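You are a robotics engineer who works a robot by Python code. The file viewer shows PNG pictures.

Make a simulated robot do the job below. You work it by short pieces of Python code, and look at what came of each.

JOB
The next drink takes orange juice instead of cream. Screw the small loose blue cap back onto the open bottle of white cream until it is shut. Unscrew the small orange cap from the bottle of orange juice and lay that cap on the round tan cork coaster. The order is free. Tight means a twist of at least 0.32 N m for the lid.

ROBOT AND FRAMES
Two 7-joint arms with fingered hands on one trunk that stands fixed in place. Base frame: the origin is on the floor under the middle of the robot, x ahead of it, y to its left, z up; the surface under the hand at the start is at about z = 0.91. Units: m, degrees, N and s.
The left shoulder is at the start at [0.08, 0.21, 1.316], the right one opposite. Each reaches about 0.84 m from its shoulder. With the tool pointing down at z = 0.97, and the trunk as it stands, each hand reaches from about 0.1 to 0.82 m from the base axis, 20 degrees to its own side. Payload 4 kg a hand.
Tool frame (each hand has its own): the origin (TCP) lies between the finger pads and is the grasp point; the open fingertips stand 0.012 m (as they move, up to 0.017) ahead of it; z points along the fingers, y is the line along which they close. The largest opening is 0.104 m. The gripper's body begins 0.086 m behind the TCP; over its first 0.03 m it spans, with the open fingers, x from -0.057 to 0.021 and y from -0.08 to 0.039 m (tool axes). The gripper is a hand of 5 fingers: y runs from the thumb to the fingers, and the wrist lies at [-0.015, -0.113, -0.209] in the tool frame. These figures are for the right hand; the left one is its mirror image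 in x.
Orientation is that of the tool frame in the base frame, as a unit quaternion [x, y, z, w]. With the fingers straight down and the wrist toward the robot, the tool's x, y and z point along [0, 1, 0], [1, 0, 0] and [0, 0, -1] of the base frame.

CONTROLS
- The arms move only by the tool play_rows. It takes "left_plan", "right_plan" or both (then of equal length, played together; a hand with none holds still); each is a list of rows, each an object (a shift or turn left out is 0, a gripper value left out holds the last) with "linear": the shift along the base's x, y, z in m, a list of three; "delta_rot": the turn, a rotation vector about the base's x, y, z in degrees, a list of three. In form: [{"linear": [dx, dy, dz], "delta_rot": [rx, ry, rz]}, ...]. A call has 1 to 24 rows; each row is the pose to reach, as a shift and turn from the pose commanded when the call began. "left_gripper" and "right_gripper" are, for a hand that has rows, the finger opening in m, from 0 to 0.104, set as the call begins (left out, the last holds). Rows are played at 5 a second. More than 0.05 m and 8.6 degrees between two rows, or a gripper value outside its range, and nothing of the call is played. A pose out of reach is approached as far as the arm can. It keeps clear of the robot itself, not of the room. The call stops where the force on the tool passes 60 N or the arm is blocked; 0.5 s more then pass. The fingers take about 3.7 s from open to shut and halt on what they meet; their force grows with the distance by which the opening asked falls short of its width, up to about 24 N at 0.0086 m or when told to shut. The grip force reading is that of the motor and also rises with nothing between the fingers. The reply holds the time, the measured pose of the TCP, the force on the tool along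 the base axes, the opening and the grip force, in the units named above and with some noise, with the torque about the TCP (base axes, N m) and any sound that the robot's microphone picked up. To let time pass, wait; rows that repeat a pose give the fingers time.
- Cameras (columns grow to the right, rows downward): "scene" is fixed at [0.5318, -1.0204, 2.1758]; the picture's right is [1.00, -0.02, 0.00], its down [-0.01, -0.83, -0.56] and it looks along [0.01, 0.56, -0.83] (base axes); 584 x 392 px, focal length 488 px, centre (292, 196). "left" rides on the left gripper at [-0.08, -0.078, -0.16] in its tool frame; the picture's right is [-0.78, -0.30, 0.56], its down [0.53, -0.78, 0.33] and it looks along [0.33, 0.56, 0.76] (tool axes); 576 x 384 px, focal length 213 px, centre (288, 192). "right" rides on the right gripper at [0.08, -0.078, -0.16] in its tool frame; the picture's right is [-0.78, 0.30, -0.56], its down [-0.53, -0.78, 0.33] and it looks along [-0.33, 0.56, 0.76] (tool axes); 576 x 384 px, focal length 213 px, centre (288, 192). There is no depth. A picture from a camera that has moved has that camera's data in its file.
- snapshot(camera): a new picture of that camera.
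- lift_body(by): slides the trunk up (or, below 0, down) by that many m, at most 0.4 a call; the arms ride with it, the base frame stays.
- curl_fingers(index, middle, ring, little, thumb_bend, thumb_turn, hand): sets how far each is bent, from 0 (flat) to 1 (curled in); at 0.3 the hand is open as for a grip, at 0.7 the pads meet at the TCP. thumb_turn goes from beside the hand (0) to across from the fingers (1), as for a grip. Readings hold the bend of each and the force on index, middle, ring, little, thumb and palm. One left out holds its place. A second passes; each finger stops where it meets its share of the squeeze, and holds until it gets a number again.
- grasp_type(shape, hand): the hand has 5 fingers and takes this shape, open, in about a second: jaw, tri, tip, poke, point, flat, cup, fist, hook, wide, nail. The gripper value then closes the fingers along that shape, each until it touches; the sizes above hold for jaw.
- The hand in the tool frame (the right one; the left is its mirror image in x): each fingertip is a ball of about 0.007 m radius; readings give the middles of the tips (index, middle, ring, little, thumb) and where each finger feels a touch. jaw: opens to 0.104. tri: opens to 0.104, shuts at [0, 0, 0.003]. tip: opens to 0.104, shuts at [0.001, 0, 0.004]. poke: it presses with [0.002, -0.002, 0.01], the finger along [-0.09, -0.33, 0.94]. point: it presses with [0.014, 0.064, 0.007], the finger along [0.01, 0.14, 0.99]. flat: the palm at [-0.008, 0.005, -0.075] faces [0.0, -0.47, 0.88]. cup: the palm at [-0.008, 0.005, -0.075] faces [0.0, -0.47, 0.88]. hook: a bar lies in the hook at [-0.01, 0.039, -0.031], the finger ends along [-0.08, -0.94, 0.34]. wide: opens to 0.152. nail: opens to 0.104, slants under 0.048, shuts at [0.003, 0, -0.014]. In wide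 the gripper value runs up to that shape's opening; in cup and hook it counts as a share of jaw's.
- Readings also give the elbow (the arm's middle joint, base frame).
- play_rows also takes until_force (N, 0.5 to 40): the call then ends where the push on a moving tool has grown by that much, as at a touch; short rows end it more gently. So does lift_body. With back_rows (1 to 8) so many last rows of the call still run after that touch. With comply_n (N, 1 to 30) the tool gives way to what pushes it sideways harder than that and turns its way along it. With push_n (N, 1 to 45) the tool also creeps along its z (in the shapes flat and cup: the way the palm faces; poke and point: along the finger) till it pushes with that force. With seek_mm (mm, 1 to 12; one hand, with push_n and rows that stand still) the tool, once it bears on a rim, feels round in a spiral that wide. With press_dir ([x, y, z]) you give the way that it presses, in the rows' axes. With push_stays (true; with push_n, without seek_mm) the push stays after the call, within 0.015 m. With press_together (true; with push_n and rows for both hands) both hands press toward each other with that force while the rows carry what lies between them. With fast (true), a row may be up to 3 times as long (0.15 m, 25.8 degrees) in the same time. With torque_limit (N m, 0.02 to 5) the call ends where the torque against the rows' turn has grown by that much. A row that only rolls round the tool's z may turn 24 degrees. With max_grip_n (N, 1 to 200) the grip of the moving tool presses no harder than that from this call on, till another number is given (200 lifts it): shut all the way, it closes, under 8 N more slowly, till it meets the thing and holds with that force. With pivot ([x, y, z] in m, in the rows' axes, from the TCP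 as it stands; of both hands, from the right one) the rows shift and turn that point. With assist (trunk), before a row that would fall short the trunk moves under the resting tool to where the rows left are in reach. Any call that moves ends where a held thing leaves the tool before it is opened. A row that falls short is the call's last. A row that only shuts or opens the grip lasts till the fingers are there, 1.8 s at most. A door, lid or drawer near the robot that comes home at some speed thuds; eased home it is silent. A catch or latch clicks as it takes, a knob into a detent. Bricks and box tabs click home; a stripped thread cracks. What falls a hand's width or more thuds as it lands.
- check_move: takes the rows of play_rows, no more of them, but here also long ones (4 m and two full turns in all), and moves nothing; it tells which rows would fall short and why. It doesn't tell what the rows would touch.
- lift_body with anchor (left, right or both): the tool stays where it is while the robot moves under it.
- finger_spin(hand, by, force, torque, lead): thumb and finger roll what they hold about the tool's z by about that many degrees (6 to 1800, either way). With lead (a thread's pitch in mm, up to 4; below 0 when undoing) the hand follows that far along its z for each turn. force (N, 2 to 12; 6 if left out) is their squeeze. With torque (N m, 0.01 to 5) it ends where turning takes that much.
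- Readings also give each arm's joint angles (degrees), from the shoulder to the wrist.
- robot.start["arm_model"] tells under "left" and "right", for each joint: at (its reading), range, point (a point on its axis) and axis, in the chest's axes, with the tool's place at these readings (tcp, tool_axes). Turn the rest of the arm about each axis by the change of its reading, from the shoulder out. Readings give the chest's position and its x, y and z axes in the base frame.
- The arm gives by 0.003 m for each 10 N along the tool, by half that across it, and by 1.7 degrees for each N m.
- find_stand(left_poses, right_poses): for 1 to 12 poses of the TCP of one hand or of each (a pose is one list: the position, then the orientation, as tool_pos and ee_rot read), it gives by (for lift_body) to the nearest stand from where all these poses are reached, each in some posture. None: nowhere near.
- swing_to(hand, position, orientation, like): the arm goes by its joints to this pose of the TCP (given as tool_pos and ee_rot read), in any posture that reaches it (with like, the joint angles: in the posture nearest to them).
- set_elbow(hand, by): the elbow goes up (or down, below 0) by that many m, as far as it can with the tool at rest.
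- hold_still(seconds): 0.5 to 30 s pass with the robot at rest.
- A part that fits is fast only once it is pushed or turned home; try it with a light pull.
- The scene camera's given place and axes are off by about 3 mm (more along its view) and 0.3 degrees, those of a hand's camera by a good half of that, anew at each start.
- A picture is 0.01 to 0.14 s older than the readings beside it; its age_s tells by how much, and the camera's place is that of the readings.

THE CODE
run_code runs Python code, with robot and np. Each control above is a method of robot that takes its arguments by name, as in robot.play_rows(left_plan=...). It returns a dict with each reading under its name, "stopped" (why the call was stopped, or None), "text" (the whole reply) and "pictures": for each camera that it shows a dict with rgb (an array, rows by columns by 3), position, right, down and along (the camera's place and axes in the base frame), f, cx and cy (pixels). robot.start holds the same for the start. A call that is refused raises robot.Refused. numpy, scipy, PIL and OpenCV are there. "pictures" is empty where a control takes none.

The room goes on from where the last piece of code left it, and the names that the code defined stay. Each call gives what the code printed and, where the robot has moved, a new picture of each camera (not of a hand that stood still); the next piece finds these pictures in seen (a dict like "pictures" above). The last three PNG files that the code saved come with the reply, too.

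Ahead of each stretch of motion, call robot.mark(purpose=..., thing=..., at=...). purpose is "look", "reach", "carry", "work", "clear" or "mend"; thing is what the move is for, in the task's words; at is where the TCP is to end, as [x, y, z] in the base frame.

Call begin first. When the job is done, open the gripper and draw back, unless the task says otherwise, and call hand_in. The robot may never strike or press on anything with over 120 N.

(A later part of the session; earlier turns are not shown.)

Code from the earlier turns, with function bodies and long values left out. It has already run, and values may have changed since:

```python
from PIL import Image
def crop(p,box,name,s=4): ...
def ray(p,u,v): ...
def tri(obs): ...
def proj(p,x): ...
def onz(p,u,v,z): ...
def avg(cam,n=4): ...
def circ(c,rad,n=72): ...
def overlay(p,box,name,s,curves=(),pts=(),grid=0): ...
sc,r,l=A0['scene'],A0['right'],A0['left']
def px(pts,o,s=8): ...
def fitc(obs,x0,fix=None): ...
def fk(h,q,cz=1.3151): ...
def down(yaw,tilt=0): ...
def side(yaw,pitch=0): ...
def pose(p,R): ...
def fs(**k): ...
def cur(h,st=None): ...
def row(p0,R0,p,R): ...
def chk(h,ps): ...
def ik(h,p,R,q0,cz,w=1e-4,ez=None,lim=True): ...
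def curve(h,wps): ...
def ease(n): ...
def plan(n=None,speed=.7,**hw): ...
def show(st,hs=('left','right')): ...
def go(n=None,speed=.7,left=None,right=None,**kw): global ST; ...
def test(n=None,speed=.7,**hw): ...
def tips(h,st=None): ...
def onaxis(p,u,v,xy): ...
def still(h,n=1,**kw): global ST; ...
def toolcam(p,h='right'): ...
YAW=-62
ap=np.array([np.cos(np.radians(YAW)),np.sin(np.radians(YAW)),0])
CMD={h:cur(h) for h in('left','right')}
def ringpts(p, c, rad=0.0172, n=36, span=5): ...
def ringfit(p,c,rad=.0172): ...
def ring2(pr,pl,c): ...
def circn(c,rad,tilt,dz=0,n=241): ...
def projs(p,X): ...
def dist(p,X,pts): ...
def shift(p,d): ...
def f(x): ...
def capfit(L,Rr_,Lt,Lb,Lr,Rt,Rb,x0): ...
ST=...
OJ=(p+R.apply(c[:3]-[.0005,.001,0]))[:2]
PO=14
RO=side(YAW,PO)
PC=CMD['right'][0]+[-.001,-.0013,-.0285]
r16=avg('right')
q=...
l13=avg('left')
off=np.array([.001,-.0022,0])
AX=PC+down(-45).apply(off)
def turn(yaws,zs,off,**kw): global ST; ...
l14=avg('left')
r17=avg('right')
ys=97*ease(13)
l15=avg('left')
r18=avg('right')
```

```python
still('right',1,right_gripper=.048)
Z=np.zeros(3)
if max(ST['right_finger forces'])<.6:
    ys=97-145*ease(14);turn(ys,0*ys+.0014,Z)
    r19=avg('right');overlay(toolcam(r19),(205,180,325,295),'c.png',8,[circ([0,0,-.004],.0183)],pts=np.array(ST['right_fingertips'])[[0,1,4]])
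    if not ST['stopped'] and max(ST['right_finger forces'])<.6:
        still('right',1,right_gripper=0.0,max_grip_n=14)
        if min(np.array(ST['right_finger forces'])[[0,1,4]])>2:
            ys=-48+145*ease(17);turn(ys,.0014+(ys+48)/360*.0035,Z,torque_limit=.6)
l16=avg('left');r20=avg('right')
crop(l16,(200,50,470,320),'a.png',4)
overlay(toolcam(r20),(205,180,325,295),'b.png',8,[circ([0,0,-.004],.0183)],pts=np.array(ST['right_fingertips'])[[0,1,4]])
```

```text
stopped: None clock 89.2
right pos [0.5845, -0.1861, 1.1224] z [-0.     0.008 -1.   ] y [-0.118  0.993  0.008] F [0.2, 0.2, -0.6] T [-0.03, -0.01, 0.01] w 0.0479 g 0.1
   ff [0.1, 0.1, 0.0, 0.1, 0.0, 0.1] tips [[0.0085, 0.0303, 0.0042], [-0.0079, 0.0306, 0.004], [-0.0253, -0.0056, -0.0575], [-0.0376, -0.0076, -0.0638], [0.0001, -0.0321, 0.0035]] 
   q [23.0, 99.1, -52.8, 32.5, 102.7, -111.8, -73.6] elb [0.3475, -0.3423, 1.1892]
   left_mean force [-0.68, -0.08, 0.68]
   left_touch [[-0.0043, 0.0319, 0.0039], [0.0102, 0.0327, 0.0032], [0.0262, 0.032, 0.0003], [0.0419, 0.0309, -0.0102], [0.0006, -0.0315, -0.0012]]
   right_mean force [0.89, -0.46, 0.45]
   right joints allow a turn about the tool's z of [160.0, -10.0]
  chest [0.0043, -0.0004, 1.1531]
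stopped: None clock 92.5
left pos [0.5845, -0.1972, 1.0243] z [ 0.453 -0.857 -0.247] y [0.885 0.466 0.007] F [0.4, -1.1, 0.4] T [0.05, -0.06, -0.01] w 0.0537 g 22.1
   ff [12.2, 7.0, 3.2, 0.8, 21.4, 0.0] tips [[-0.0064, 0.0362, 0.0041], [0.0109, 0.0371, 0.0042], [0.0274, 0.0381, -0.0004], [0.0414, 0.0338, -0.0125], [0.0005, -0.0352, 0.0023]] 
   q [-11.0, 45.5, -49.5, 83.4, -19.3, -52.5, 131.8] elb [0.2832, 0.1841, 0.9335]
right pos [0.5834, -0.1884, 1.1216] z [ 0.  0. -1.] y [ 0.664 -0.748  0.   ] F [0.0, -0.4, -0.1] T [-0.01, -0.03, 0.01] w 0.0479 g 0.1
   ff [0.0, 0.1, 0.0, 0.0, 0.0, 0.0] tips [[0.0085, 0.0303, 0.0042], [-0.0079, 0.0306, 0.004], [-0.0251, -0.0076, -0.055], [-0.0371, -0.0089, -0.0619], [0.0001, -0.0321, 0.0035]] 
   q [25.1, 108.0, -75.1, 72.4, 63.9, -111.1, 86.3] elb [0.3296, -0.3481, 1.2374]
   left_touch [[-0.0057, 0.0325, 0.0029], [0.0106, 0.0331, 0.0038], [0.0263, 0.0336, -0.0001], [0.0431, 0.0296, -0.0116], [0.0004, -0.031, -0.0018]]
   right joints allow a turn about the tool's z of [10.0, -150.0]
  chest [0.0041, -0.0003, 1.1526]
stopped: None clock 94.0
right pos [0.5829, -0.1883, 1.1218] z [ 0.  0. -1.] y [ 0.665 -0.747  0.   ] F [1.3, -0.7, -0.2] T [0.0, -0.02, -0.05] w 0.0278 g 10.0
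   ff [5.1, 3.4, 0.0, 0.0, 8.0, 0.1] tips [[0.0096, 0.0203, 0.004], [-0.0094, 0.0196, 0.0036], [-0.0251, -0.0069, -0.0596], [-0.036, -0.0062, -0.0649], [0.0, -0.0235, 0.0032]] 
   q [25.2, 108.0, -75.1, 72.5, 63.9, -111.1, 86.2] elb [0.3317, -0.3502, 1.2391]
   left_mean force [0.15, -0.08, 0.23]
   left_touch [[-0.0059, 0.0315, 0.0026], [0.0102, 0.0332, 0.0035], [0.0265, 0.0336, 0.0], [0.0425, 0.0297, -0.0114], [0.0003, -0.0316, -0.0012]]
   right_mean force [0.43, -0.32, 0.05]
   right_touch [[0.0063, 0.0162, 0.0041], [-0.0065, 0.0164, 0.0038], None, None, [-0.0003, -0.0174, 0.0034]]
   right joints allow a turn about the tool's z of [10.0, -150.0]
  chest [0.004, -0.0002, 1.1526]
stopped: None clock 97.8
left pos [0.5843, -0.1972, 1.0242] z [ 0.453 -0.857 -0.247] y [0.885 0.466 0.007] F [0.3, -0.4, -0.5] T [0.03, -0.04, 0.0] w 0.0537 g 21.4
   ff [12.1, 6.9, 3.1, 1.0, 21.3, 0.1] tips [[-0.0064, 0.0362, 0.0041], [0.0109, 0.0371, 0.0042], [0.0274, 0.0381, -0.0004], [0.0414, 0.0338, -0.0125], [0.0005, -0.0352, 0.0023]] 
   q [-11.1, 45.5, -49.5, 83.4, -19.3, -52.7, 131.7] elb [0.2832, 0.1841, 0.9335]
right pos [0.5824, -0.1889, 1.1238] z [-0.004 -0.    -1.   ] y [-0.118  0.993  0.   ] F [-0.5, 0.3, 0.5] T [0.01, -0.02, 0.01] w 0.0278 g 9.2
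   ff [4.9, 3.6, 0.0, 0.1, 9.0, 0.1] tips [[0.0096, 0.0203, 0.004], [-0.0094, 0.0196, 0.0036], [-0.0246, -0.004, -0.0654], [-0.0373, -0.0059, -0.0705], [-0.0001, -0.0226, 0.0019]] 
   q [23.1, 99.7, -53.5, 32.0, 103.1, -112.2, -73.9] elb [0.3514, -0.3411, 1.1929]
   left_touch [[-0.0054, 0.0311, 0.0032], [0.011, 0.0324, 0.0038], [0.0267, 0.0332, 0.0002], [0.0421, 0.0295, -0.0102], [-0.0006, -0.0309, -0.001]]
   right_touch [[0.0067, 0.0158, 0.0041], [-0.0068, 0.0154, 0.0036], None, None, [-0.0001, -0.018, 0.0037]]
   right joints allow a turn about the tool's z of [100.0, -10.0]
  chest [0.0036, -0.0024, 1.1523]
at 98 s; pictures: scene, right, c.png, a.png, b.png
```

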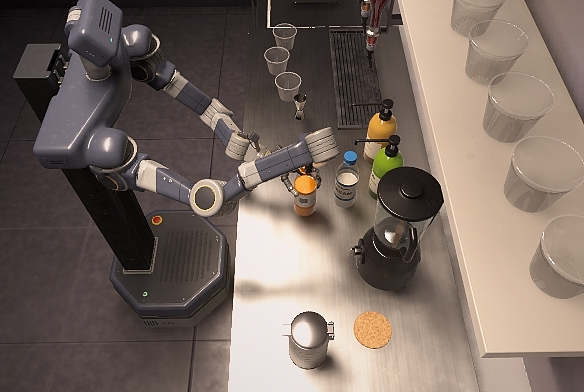

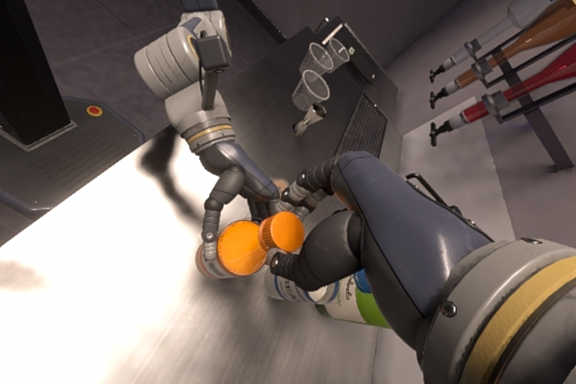

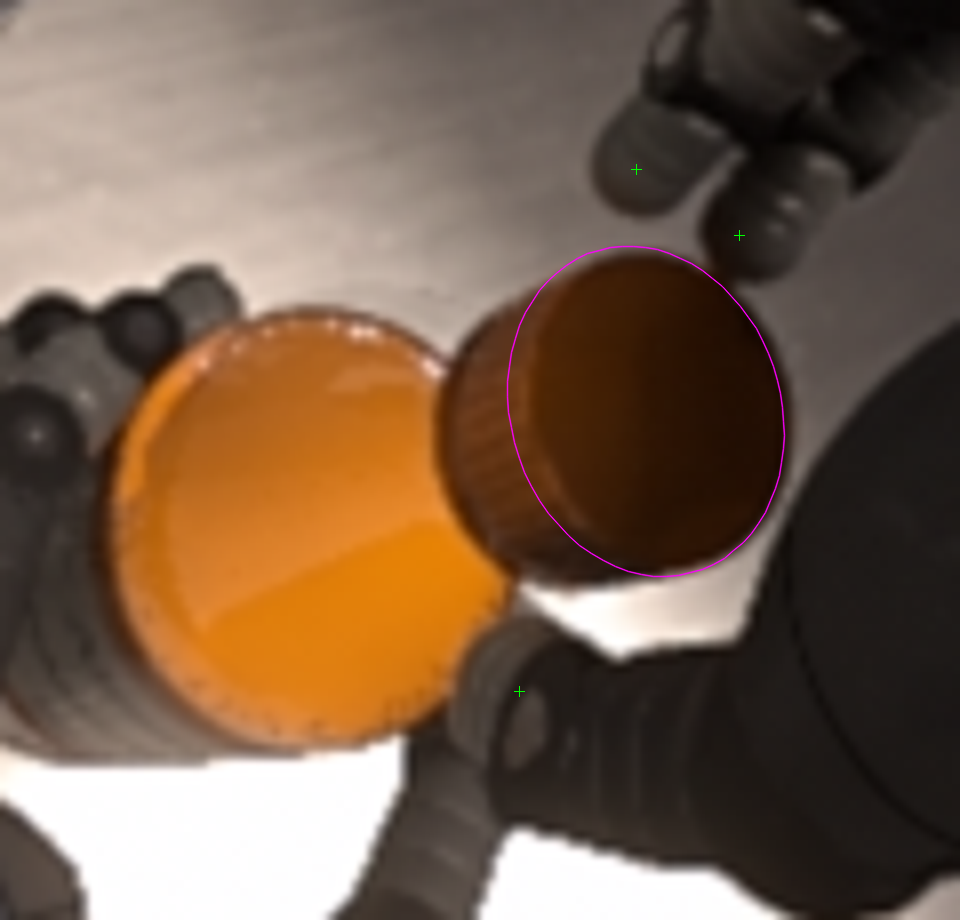

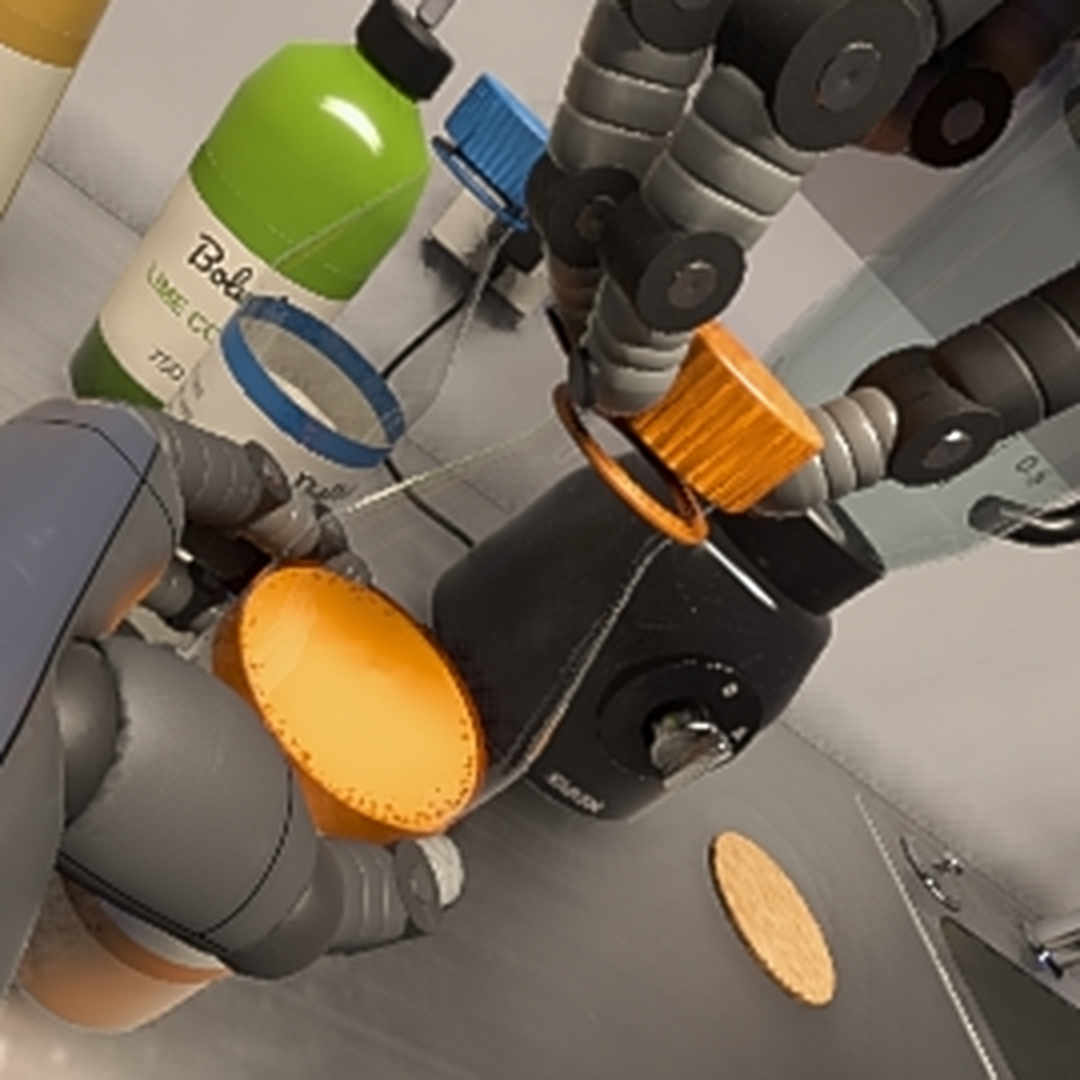

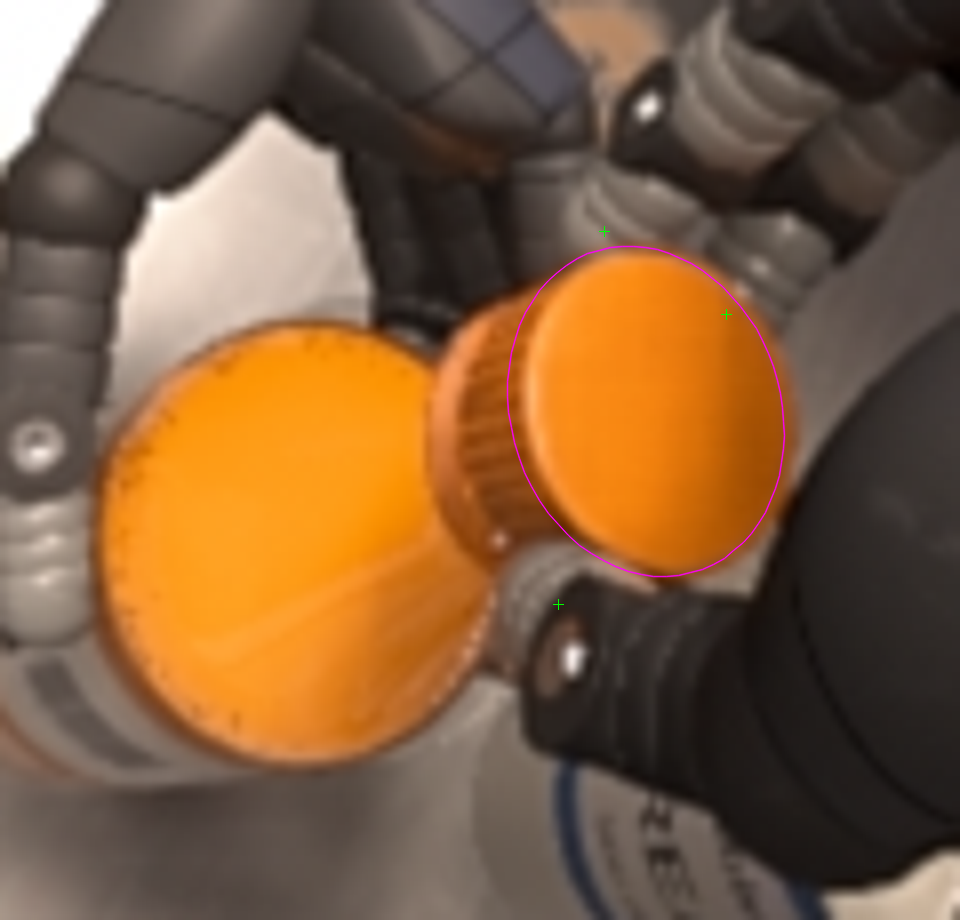

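```python
robot.mark(purpose='carry',thing='small orange cap',at=[.742,-.58,.93])
p0=CMD['right'][0]
go(right=[(p0+[0,0,.007],down(97)),(p0+[0,0,.02],down(93))],n=6,until_force=3)
show(ST,['left'])
l17=avg('left');crop(l17,(200,50,470,320),'a.png',4)
co=[(l17,px([(728,830),(711,850),(722,900),(760,960),(800,997),(822,1004),(835,985),(820,930),(785,872),(750,838)],(200,50),4)),
    (sc,px([(618,540),(640,485),(705,455),(775,480),(810,555),(785,615),(722,641),(650,612)],(230,220),5)),
    (r,px([(330,805),(345,765),(380,752),(418,775),(436,825),(422,862),(388,875),(348,850)],(200,0),4))]
print(fitc(co,[.752,-.585,.913,.05]),fitc(co,[.752,-.585,.913,.05],{2:.913}),fitc(co[2:],[.752,-.585,.913,.05],{2:.913}))
crop(l17,(376,200,576,384),'b.png',5)
```

```text
stopped: None clock 99.3
right pos [0.582, -0.1887, 1.144] z [-0.004 -0.    -1.   ] y [-0.052  0.999  0.   ] F [0.3, 0.2, -0.3] T [-0.02, 0.01, 0.0] w 0.0283 g 10.0
   ff [5.9, 3.5, 0.0, 0.0, 9.4, 0.1] tips [[0.0093, 0.019, 0.0039], [-0.0094, 0.0196, 0.0036], [-0.0246, -0.004, -0.0654], [-0.0373, -0.0059, -0.0705], [-0.0005, -0.0243, 0.0033]] 
   q [23.4, 101.6, -52.2, 31.9, 102.9, -111.6, -69.7] elb [0.3462, -0.3436, 1.1976]
   left_touch [[-0.0068, 0.0323, 0.0035], [0.0112, 0.0329, 0.0034], [0.0267, 0.0326, 0.0], [0.041, 0.0302, -0.011], [-0.0004, -0.0313, -0.0004]]
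   right_touch [[0.0058, 0.0146, 0.0048], [-0.0065, 0.0153, 0.0043], None, None, [0.0004, -0.0182, 0.0022]]
   right joints allow a turn about the tool's z of [80.0, -10.0]
  chest [0.0036, -0.0025, 1.1523]
stopped: None clock 99.3
left pos [0.5844, -0.1972, 1.0242] z [ 0.453 -0.857 -0.247] y [0.885 0.466 0.007] F [-0.8, 0.0, -0.2] T [0.04, -0.06, -0.03] w 0.0537 g 22.1
   ff [12.1, 6.8, 3.0, 0.9, 21.3, 0.1] tips [[-0.0064, 0.0362, 0.0041], [0.0109, 0.0371, 0.0042], [0.0274, 0.0381, -0.0004], [0.0414, 0.0338, -0.0125], [0.0005, -0.0352, 0.0023]] 
   q [-11.0, 45.5, -49.5, 83.4, -19.2, -52.6, 131.7] elb [0.2832, 0.1841, 0.9335]
   left_touch [[-0.0068, 0.0323, 0.0035], [0.0112, 0.0329, 0.0034], [0.0267, 0.0326, 0.0], [0.041, 0.0302, -0.011], [-0.0004, -0.0313, -0.0004]]
   right_touch [[0.0058, 0.0146, 0.0048], [-0.0065, 0.0153, 0.0043], None, None, [0.0004, -0.0182, 0.0022]]
   right joints allow a turn about the tool's z of [80.0, -10.0]
  chest [0.0036, -0.0025, 1.1523]
(array([ 0.755 , -0.584 ,  0.9129,  0.0515]), 1.01) (array([ 0.755 , -0.584 ,  0.913 ,  0.0515]), 1.01) (array([ 0.7523, -0.5838,  0.913 ,  0.0522]), 0.28)
at 99 s; pictures: scene, right, a.png, b.png
```

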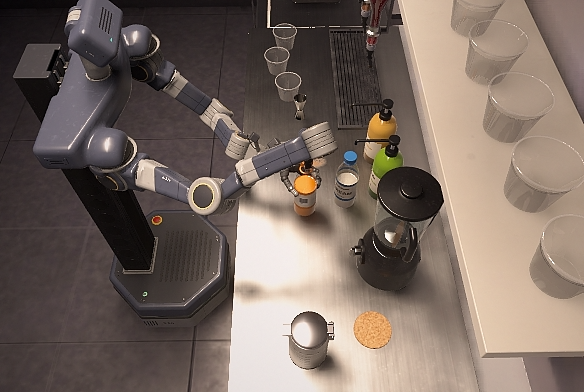

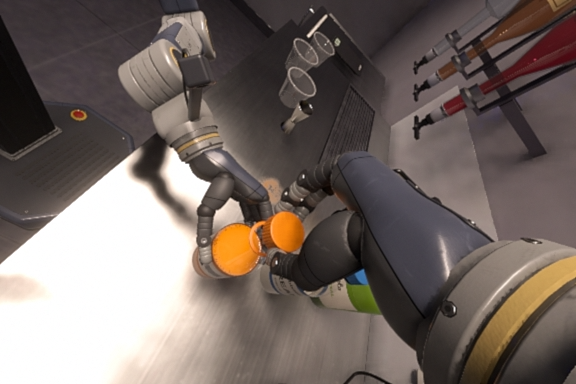

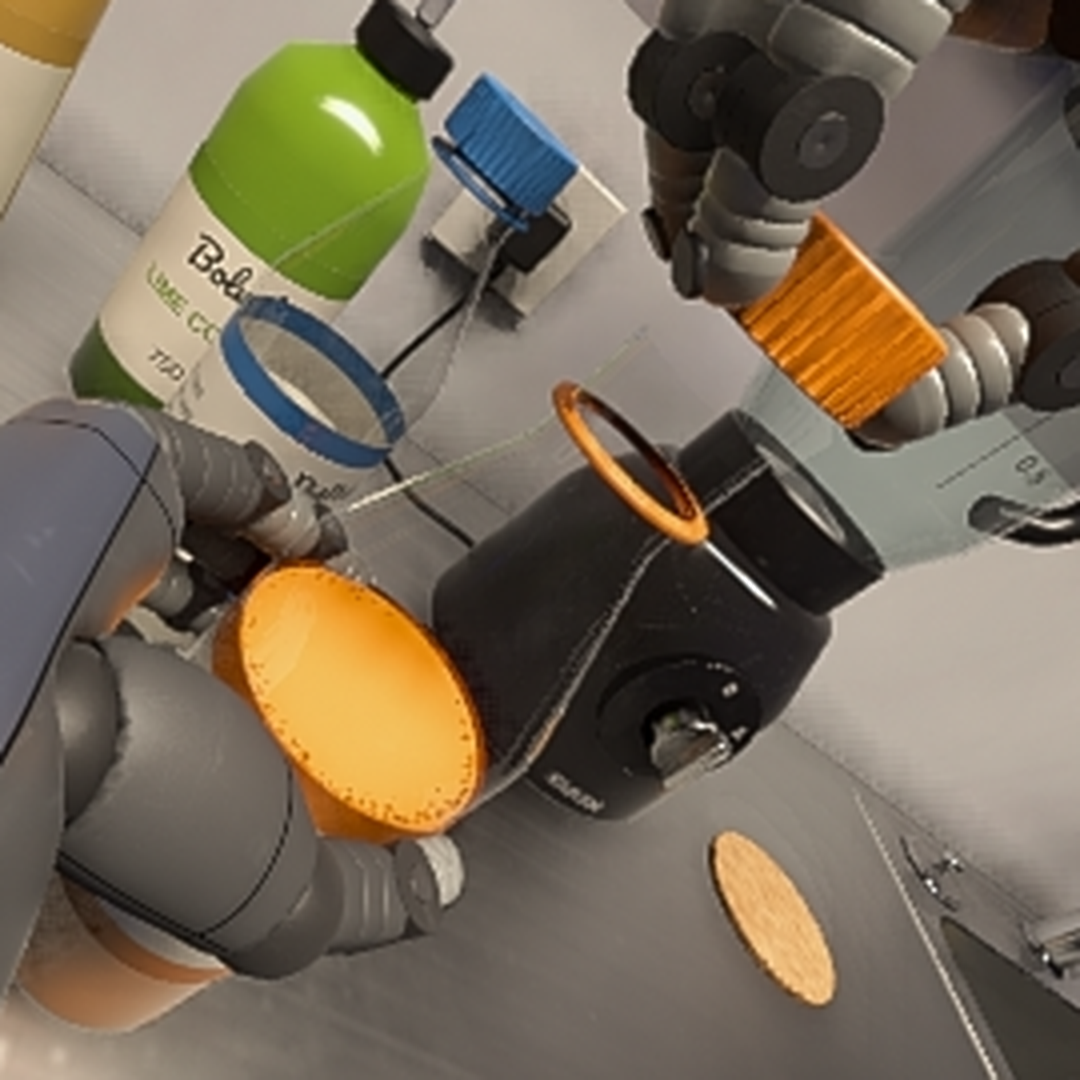

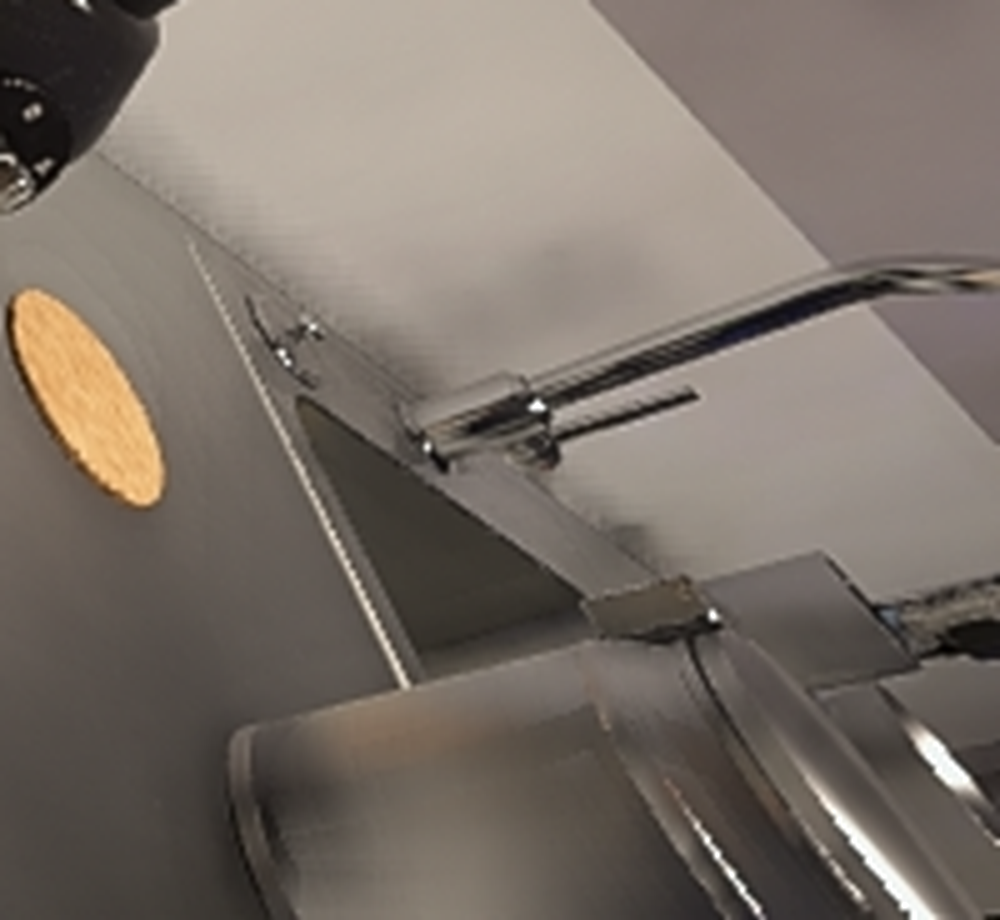

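```python
print('press',[onaxis(l17,376+u/5,200+v/5,[.578,-.635]) for u,v in[(235,730),(590,640),(585,600),(690,578),(820,550)]])
print('hinge',[onz(sc,230+u/5,220+v/5,1.03) for u,v in[(522,510),(522,598),(262,520)]])
CO=np.array([.753,-.584,.913]);u=np.array([.673,-.375,0]);u/=np.linalg.norm(u)
SP=[((0,-.03,-.02),.014),((0,.03,-.03),.022),((0,-.045,-.06),.02),((0,.02,-.075),.025),((-.037,.015,-.075),.025),((-.035,-.02,-.105),.026),((-.015,-.045,-.125),.042),((-.015,-.075,-.16),.045),((-.015,-.113,-.209),.064),((.084,-.085,-.17),.027)]
def clear(p,R):
    out={}
    for c,rad in SP:
        w=p+R.apply(c)
        def cyl(xy,r_,top):
            d=np.linalg.norm(w[:2]-xy)-r_;return (np.hypot(max(d,0),w[2]-top) if w[2]>top else d)-rad
        ds=dict(base=cyl([.808,-.394],.088,1.04),jar=cyl([.808,-.394],.072,1.29),knob=cyl([.718,-.392],.02,1.01),handle=cyl([.808,-.49],.025,1.26) if w[2]>1.09 else 1,press=cyl([.578,-.635],.05,1.08),hinge=cyl([.625,-.633],.022,1.06),cream=cyl([.711,-.164],.034,1.125))
        for k,v in ds.items(): out[k]=min(out.get(k,1),round(float(v),3))
    return out
def path(o,t,yaw=-33):
    E=CO-o*u+[0,0,.016]
    return [([.572,-.225,1.16],down(72)),([.575,-.35,1.14],down(18,4)),([.645,-.49,1.06],down(-22,12)),(E-.02*u+[0,0,.05],down(yaw,t)),(E-.003*u+[0,0,.018],down(yaw,t)),(E,down(yaw,t))]
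for o,t in[(.005,20),(.01,16),(.01,18),(.015,14),(.015,16),(.02,12),(.02,14)]:
    pl,tr=plan(right=path(o,t),n=24)
    cl={}
    for p,R in tr['right']:
        for k,v in clear(p,R).items(): cl[k]=min(cl.get(k,1),v)
    print(o,t,robot.check_move(**pl)['text'].split('\n')[0][:170],cl)
```

```text
press [array([ 0.6299, -0.6168,  0.909 ]), array([ 0.63  , -0.6167,  1.0354]), array([ 0.6392, -0.6122,  1.0417]), array([ 0.6379, -0.6128,  1.071 ]), array([ 0.6365, -0.6135,  1.1041])]
hinge [array([ 0.6405, -0.6073,  1.03  ]), array([ 0.6378, -0.6502,  1.03  ]), array([ 0.5148, -0.6104,  1.03  ])]
0.005 20 every row is in reach {'base': 0.025, 'jar': 0.037, 'knob': 0.036, 'handle': 0.08, 'press': 0.025, 'hinge': 0.027, 'cream': 0.087}
0.01 16 every row is in reach {'base': 0.027, 'jar': 0.035, 'knob': 0.044, 'handle': 0.08, 'press': 0.023, 'hinge': 0.027, 'cream': 0.086}
0.01 18 every row is in reach {'base': 0.027, 'jar': 0.037, 'knob': 0.04, 'handle': 0.081, 'press': 0.025, 'hinge': 0.027, 'cream': 0.086}
0.015 14 every row is in reach {'base': 0.03, 'jar': 0.035, 'knob': 0.048, 'handle': 0.082, 'press': 0.024, 'hinge': 0.027, 'cream': 0.086}
0.015 16 every row is in reach {'base': 0.03, 'jar': 0.038, 'knob': 0.044, 'handle': 0.082, 'press': 0.025, 'hinge': 0.027, 'cream': 0.086}
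0.02 12 every row is in reach {'base': 0.032, 'jar': 0.035, 'knob': 0.051, 'handle': 0.083, 'press': 0.025, 'hinge': 0.027, 'cream': 0.086}
0.02 14 every row is in reach {'base': 0.032, 'jar': 0.038, 'knob': 0.048, 'handle': 0.084, 'press': 0.026, 'hinge': 0.027, 'cream': 0.086}
at 99 s; pictures: scene
```

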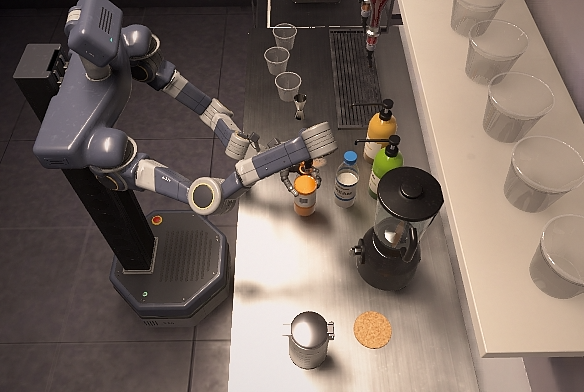

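```python
import inspect
def clear2(p,R):
    out=clear(p,R)
    for c,rad in SP:
        w=p+R.apply(c)
        for k,xy,r_,top in[('press',[.578,-.64],.055,1.125),('hinge',[.622,-.64],.024,1.11),('lever',[.53,-.635],.022,1.12)]:
            d=np.linalg.norm(w[:2]-xy)-r_;v=(np.hypot(max(d,0),w[2]-top) if w[2]>top else d)-rad
            out[k]=min(out.get(k,1),round(float(v),3))
    return out
PW=path(.015,15,-34);pl,tr=plan(right=PW[:-1],n=24)
cl={}
for p,R in tr['right']+[PW[-1]]:
    for k,v in clear2(p,R).items(): cl[k]=min(cl.get(k,1),v)
t=robot.check_move(**pl)['text'];print(cl,t)
T_=[CMD['right']]+tr['right'];mx=max(np.degrees((b[1]*a[1].inv()).magnitude()) for a,b in zip(T_,T_[1:]));print(mx)
if t.startswith('every') and min(cl.values())>=.018 and mx<8.6:
    go(right=PW[:-1],n=24)
    r21=avg('right');l18=avg('left')
    overlay(r21,(185,150,345,310),'a.png',6,[circ(CO,.052)]);crop(l18,(340,170,500,330),'b.png',6)
```

```text
{'base': 0.028, 'jar': 0.034, 'knob': 0.045, 'handle': 0.088, 'press': 0.024, 'hinge': 0.027, 'cream': 0.086, 'lever': 0.066} every row is in reach
right fingertips at the last pose, as now bent (base frame): [[0.759, -0.579, 0.947], [0.749, -0.594, 0.948], [0.706, -0.584, 1.009], [0.697, -0.592, 1.013], [0.719, -0.562, 0.937]]
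7.400870675947503
stopped: None clock 104.9
right pos [0.7371, -0.5737, 0.9462] z [ 0.216 -0.144 -0.966] y [ 0.8   -0.541  0.259] F [0.2, 0.3, -0.6] T [0.0, -0.03, -0.03] w 0.0263 g 13.9
   ff [8.0, 4.8, 0.0, 0.0, 12.8, 0.0] tips [[0.0093, 0.019, 0.0039], [-0.0094, 0.0196, 0.0036], [-0.0246, -0.004, -0.0654], [-0.0373, -0.0059, -0.0705], [0.0, -0.0228, 0.0028]] 
   q [38.4, 82.7, -66.2, 20.3, 48.0, -41.0, 21.9] elb [0.3029, -0.4091, 1.1056]
   left_touch [[-0.0053, 0.0322, 0.0036], [0.011, 0.0322, 0.0042], [0.0268, 0.0329, -0.0003], [0.0419, 0.0304, -0.0101], [0.0003, -0.0314, -0.001]]
   right_touch [[0.0064, 0.0155, 0.004], [-0.007, 0.0155, 0.0043], None, None, [0.0, -0.0189, 0.0028]]
   right joints allow a turn about the tool's z of [30.0, -10.0]
  chest [0.0037, -0.0022, 1.154]
at 105 s; pictures: scene, right, a.png, b.png
```

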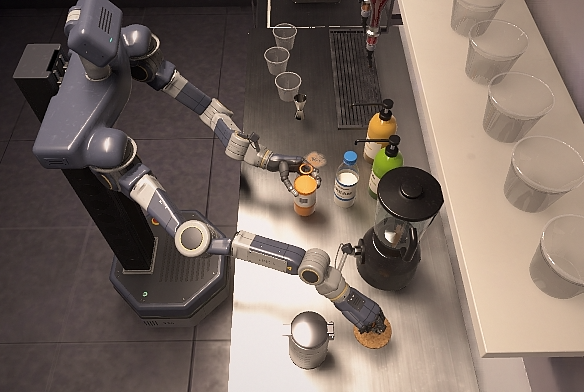

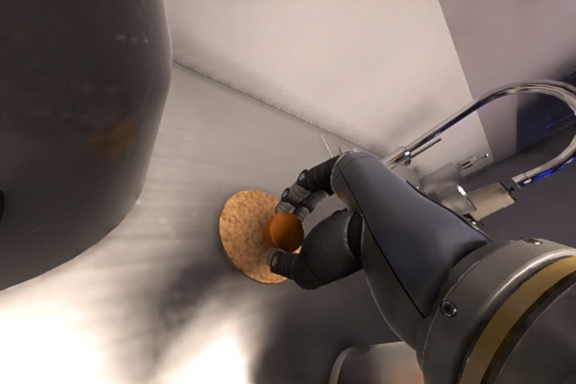

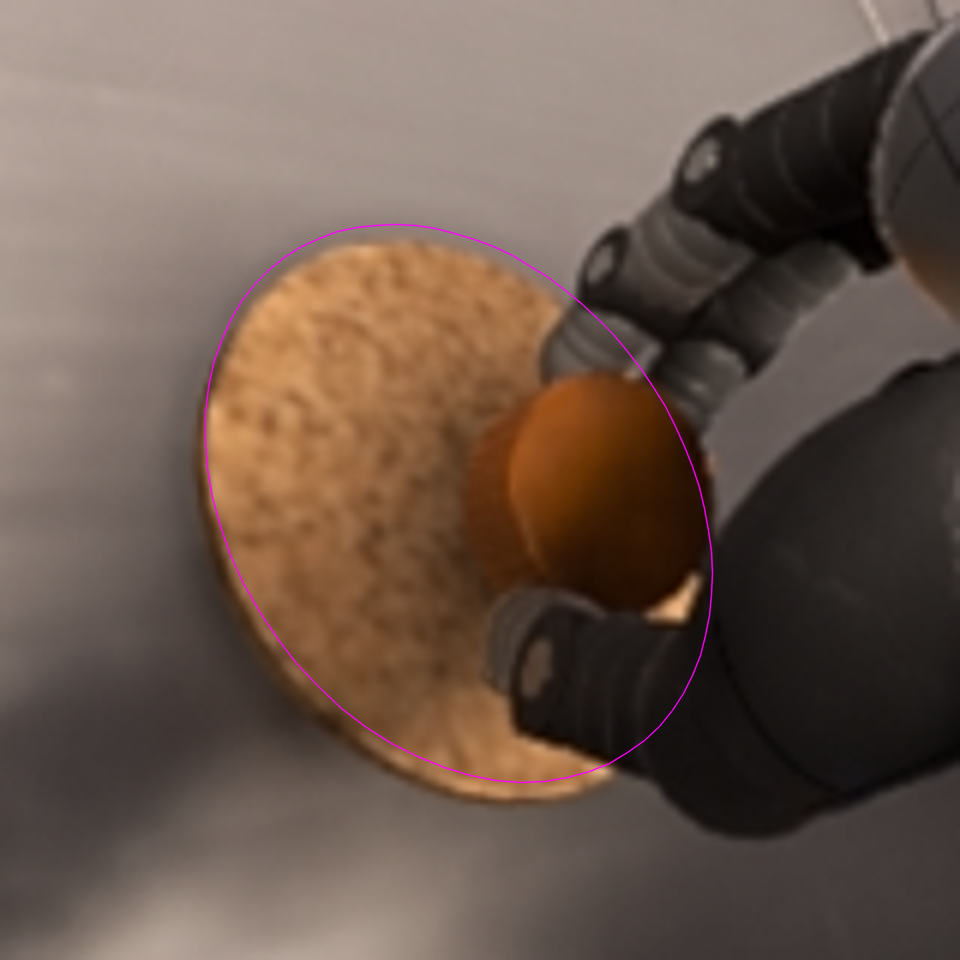

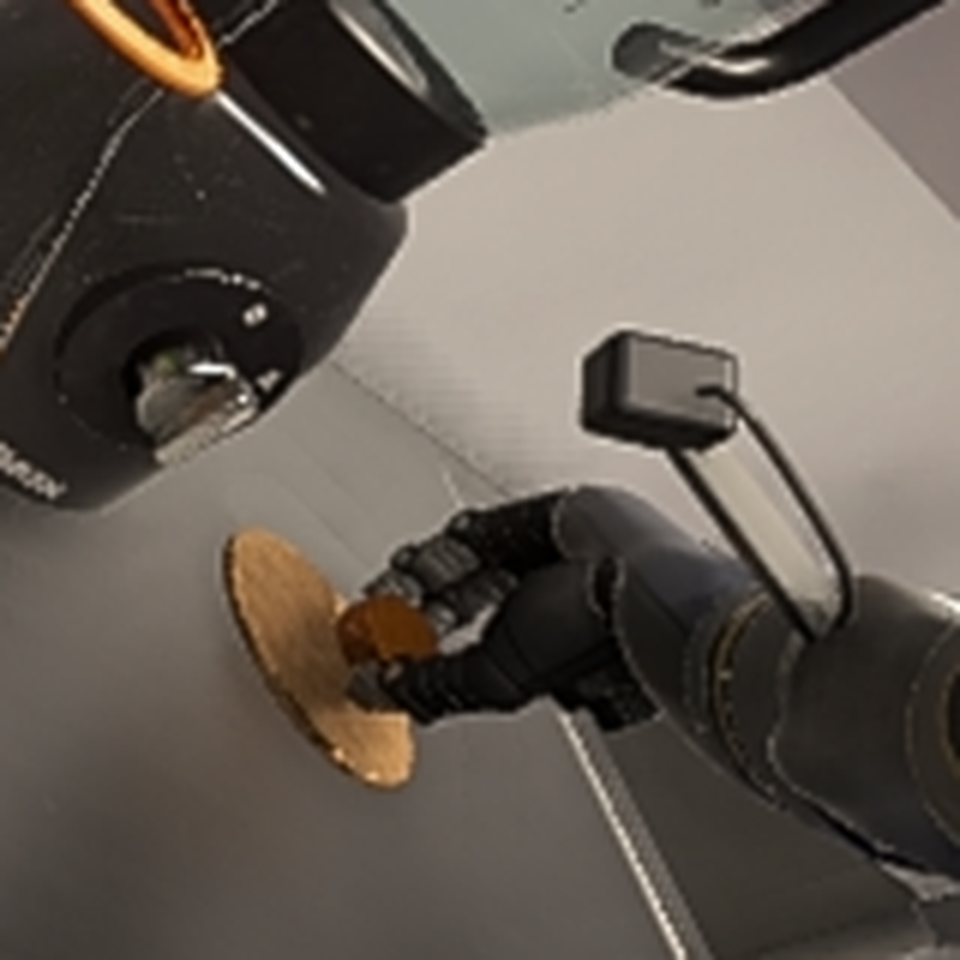

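```python
p0=CMD['right'][0]
W=[(p0+[0,0,-.012],down(-34,12.5)),(p0+[0,0,-.021],down(-34,12.5))]
pl,tr=plan(right=W,n=7);t=robot.check_move(**pl)['text'];print(t)
if t.startswith('every'):
    go(right=W,n=7,until_force=1.8)
    if ST['stopped'] and ST['right_tool_pos'][2]<.936:
        robot.mark(purpose='clear',thing='small orange cap',at=[.56,-.43,1.08])
        still('right',1,right_gripper=.056)
r22=avg('right');l19=avg('left')
crop(r22,(185,150,345,310),'a.png',6);crop(l19,(340,170,500,330),'b.png',6)
```

```text
every row is in reach
right fingertips at the last pose, as now bent (base frame): [[0.759, -0.579, 0.926], [0.749, -0.594, 0.926], [0.708, -0.586, 0.989], [0.699, -0.594, 0.993], [0.719, -0.563, 0.917]]
stopped: stopped in row 6 (right hand): the force on the tool changed by as much as was asked; the commanded pose now lies on the row's line, as far along as the tool got clock 106.6
right pos [0.737, -0.5736, 0.9344] z [ 0.183 -0.124 -0.975] y [ 0.808 -0.547  0.22 ] F [0.3, -0.1, 0.5] T [-0.02, -0.03, -0.02] w 0.0263 g 14.0
   ff [8.2, 4.9, 0.0, 0.1, 13.2, 0.0] tips [[0.0093, 0.019, 0.0039], [-0.0094, 0.0196, 0.0036], [-0.0246, -0.004, -0.0654], [-0.0373, -0.0059, -0.0705], [0.001, -0.0227, 0.0029]] 
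   q [35.0, 83.5, -63.9, 12.9, 50.8, -40.6, 16.4] elb [0.3111, -0.3945, 1.1101]
   left_touch [[-0.0054, 0.0319, 0.0027], [0.0108, 0.034, 0.004], [0.027, 0.0332, -0.0007], [0.0422, 0.0304, -0.0105], [0.0, -0.0314, -0.0004]]
   right_touch [[0.0075, 0.0149, 0.004], [-0.0069, 0.0147, 0.0043], None, None, [0.0007, -0.018, 0.003]]
   right joints allow a turn about the tool's z of [20.0, -10.0]
   stopped in row 6 (right hand) the force on the tool changed by as much as was asked; the commanded pose now lies on the row's line, as far along as the tool got
  chest [0.0035, -0.002, 1.154]
stopped: None clock 108.5
right pos [0.7387, -0.5754, 0.9341] z [ 0.181 -0.12  -0.976] y [ 0.809 -0.546  0.217] F [0.0, -0.2, 0.2] T [0.03, 0.04, 0.01] w 0.0569 g 0.0
   ff [0.0, 0.0, 0.0, 0.0, 0.4, 0.0] tips [[0.0093, 0.0359, 0.0035], [-0.0094, 0.0357, 0.0039], [-0.0249, -0.0068, -0.0565], [-0.037, -0.008, -0.0628], [-0.0004, -0.0372, 0.0032]] 
   q [34.4, 83.8, -63.6, 11.7, 51.2, -40.5, 15.6] elb [0.316, -0.3951, 1.114]
   left_mean force [0.29, -0.13, 0.25]
   left_touch [[-0.005, 0.0331, 0.0027], [0.0111, 0.0326, 0.0049], [0.0269, 0.0324, -0.0006], [0.0432, 0.0305, -0.0114], [0.0012, -0.0304, -0.0022]]
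   right_mean force [0.21, -0.1, 1.15]
   right_touch [None, None, None, None, [-0.0004, -0.0373, 0.0101]]
   right joints allow a turn about the tool's z of [20.0, -10.0]
  chest [0.0036, -0.0021, 1.154]
at 109 s; pictures: scene, right, a.png, b.png
```

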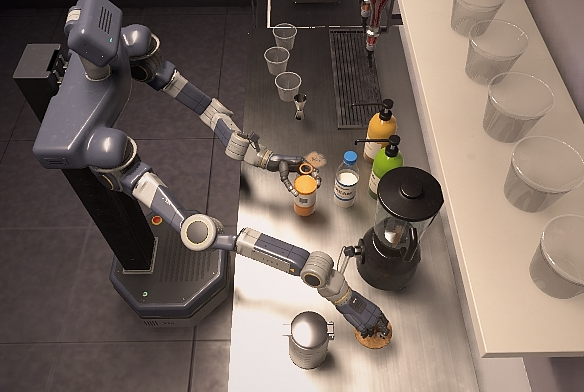

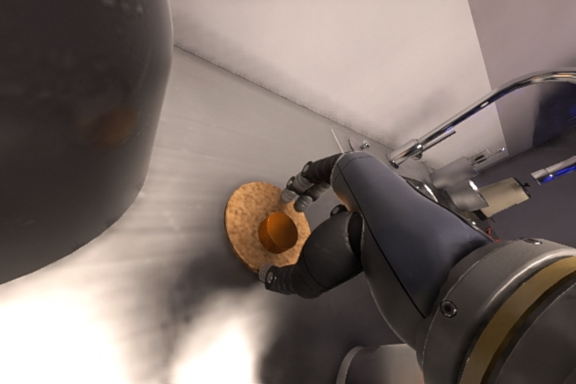

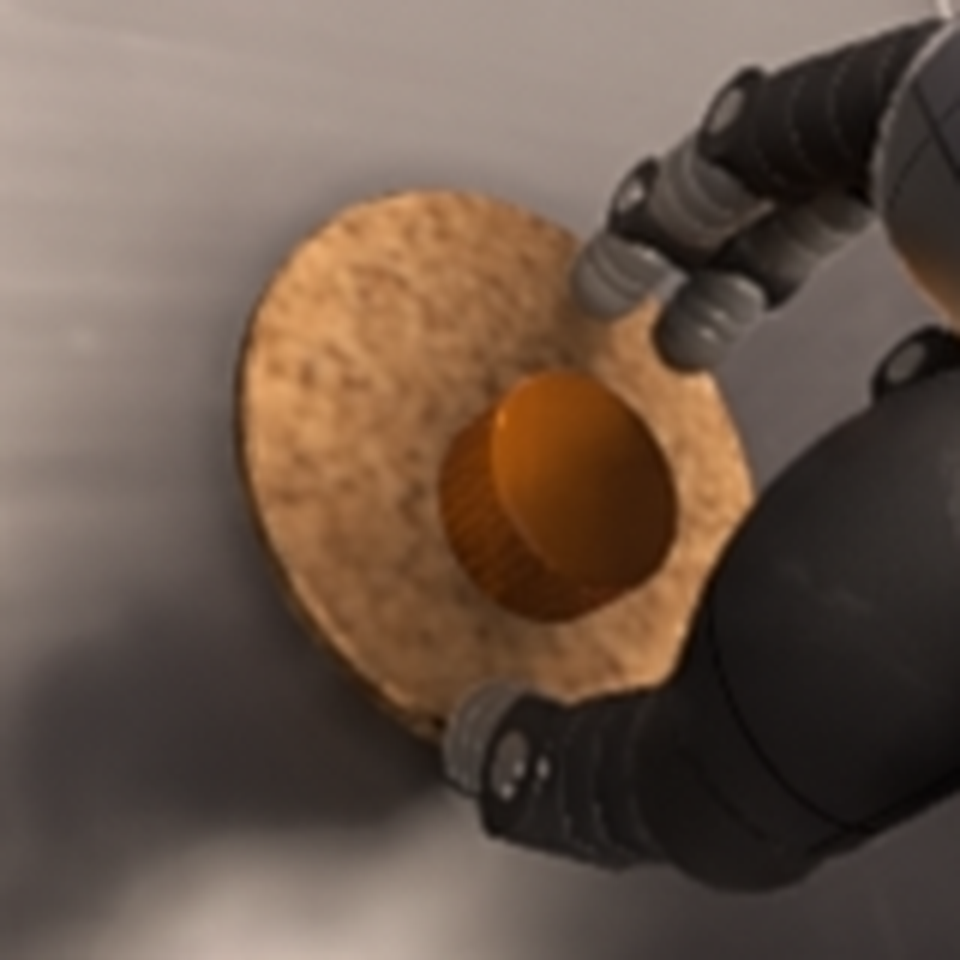

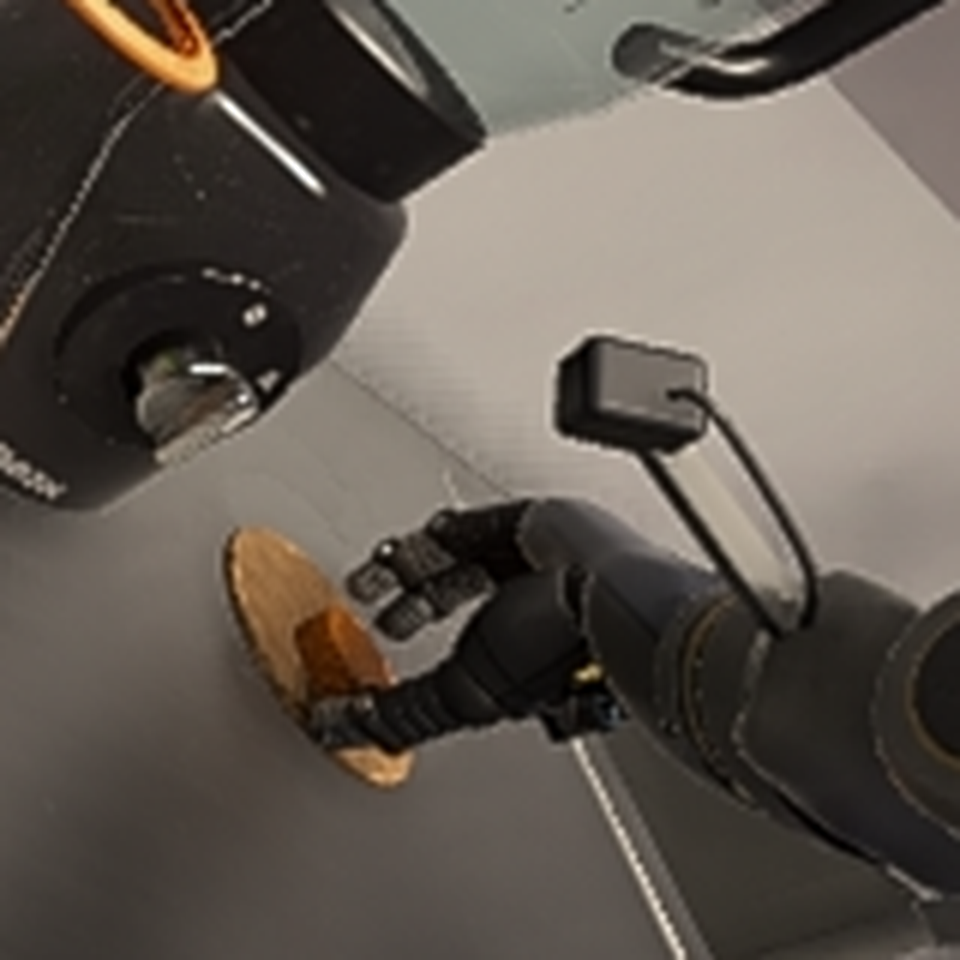

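```python
pL=CMD['left'][0];EL=pL-.125*ap+[0,0,.04]
robot.mark(purpose='clear',thing='bottle of orange juice and small orange cap',at=EL.tolist())
still('left',1,left_gripper=.094)
p0=CMD['right'][0]
WR=[(p0-.003*u+[0,0,.025],down(-34,13)),(p0-.022*u+[0,0,.055],down(-34,14)),([.645,-.497,1.05],down(-27,12)),([.57,-.43,1.09],down(-20,8))]
WL=[(pL-.06*ap+[0,0,.008],RO),(EL,side(YAW,PO+4))]
pl,tr=plan(left=WL,right=WR,n=15);cl={}
for p,R in tr['right']:
    for k,v in clear2(p,R).items(): cl[k]=min(cl.get(k,1),v)
t=robot.check_move(**pl)['text'];print(cl,t)
if t.startswith('every') and min(cl.values())>=.018 and max(ST['left_finger forces'])<.6:
    go(left=WL,right=WR,n=15,left_gripper=.104,right_gripper=.09)
s9=avg('scene');l20=avg('left');r23=avg('right')
Image.fromarray(np.hstack([np.array(Image.fromarray(p['rgb']).crop((230,20,470,392)).resize((720,1116),Image.LANCZOS)) for p in(sc,s9)])).save('a.png')
crop(l20,(200,30,520,330),'b.png',3)
```

```text
stopped: None clock 110.1
left pos [0.5842, -0.1971, 1.0243] z [ 0.454 -0.857 -0.245] y [0.884 0.467 0.003] F [0.2, 0.1, -0.2] T [-0.02, -0.02, -0.03] w 0.0953 g 0.0
   ff [0.1, 0.1, 0.0, 0.0, 0.0, 0.0] tips [[-0.0065, 0.0533, 0.0047], [0.0101, 0.0536, 0.0043], [0.0275, 0.0551, 0.0011], [0.0419, 0.0505, -0.0158], [-0.0002, -0.0552, 0.003]] 
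   q [-10.9, 45.4, -49.5, 83.5, -19.3, -52.5, 131.8] elb [0.2837, 0.1855, 0.9327]
   left_mean force [0.11, -0.13, 0.09]
   right_mean force [-0.43, 0.3, 0.75]
   right_touch [None, None, None, None, [0.0005, -0.0345, 0.0101]]
   left joints allow a turn about the tool's z of [50.0, -190.0]
  chest [0.0037, -0.0021, 1.154]
{'base': 0.036, 'jar': 0.032, 'knob': 0.057, 'handle': 0.077, 'press': 0.024, 'hinge': 0.029, 'cream': 0.194, 'lever': 0.067} every row is in reach
left fingertips at the last pose, as now bent (base frame): [[0.577, -0.066, 1.069], [0.574, -0.061, 1.053], [0.571, -0.054, 1.037], [0.558, -0.037, 1.029], [0.479, -0.115, 1.063]]
right fingertips at the last pose, as now bent (base frame): [[0.607, -0.435, 1.09], [0.6, -0.452, 1.09], [0.548, -0.45, 1.144], [0.543, -0.46, 1.15], [0.537, -0.419, 1.081]]
stopped: None clock 114.5
left pos [0.5265, -0.0867, 1.0632] z [ 0.447 -0.837 -0.316] y [0.884 0.468 0.011] F [-0.3, 0.8, -1.5] T [-0.04, 0.02, 0.01] w 0.0981 g 0.3
   ff [0.0, 0.0, 0.0, 0.1, 0.0, 0.0] tips [[-0.0064, 0.0555, 0.004], [0.0103, 0.0584, 0.0043], [0.0271, 0.0602, 0.0008], [0.0428, 0.0582, -0.0192], [-0.0002, -0.0606, 0.001]] 
   q [6.8, 37.8, -51.7, 112.0, -6.2, -67.4, 112.3] elb [0.2517, 0.2463, 0.9086]
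right pos [0.5698, -0.4321, 1.0879] z [ 0.129 -0.049 -0.99 ] y [ 0.929 -0.344  0.138] F [-0.6, -0.5, -0.2] T [-0.01, -0.04, 0.0] w 0.0913 g 0.1
   ff [0.1, 0.1, 0.0, 0.1, 0.0, 0.0] tips [[0.0093, 0.0528, 0.0036], [-0.0084, 0.0521, 0.0038], [-0.0249, -0.0068, -0.0565], [-0.037, -0.008, -0.0628], [0.0005, -0.0527, 0.0029]] 
   q [65.6, 87.7, -59.8, 84.7, 58.7, -82.1, 32.0] elb [0.1889, -0.4919, 1.131]
   left joints allow a turn about the tool's z of [350.0, -100.0]
   right joints allow a turn about the tool's z of [80.0, -110.0]
  chest [0.0029, -0.0015, 1.1526]
at 115 s; pictures: scene, right, left, a.png, b.png
```

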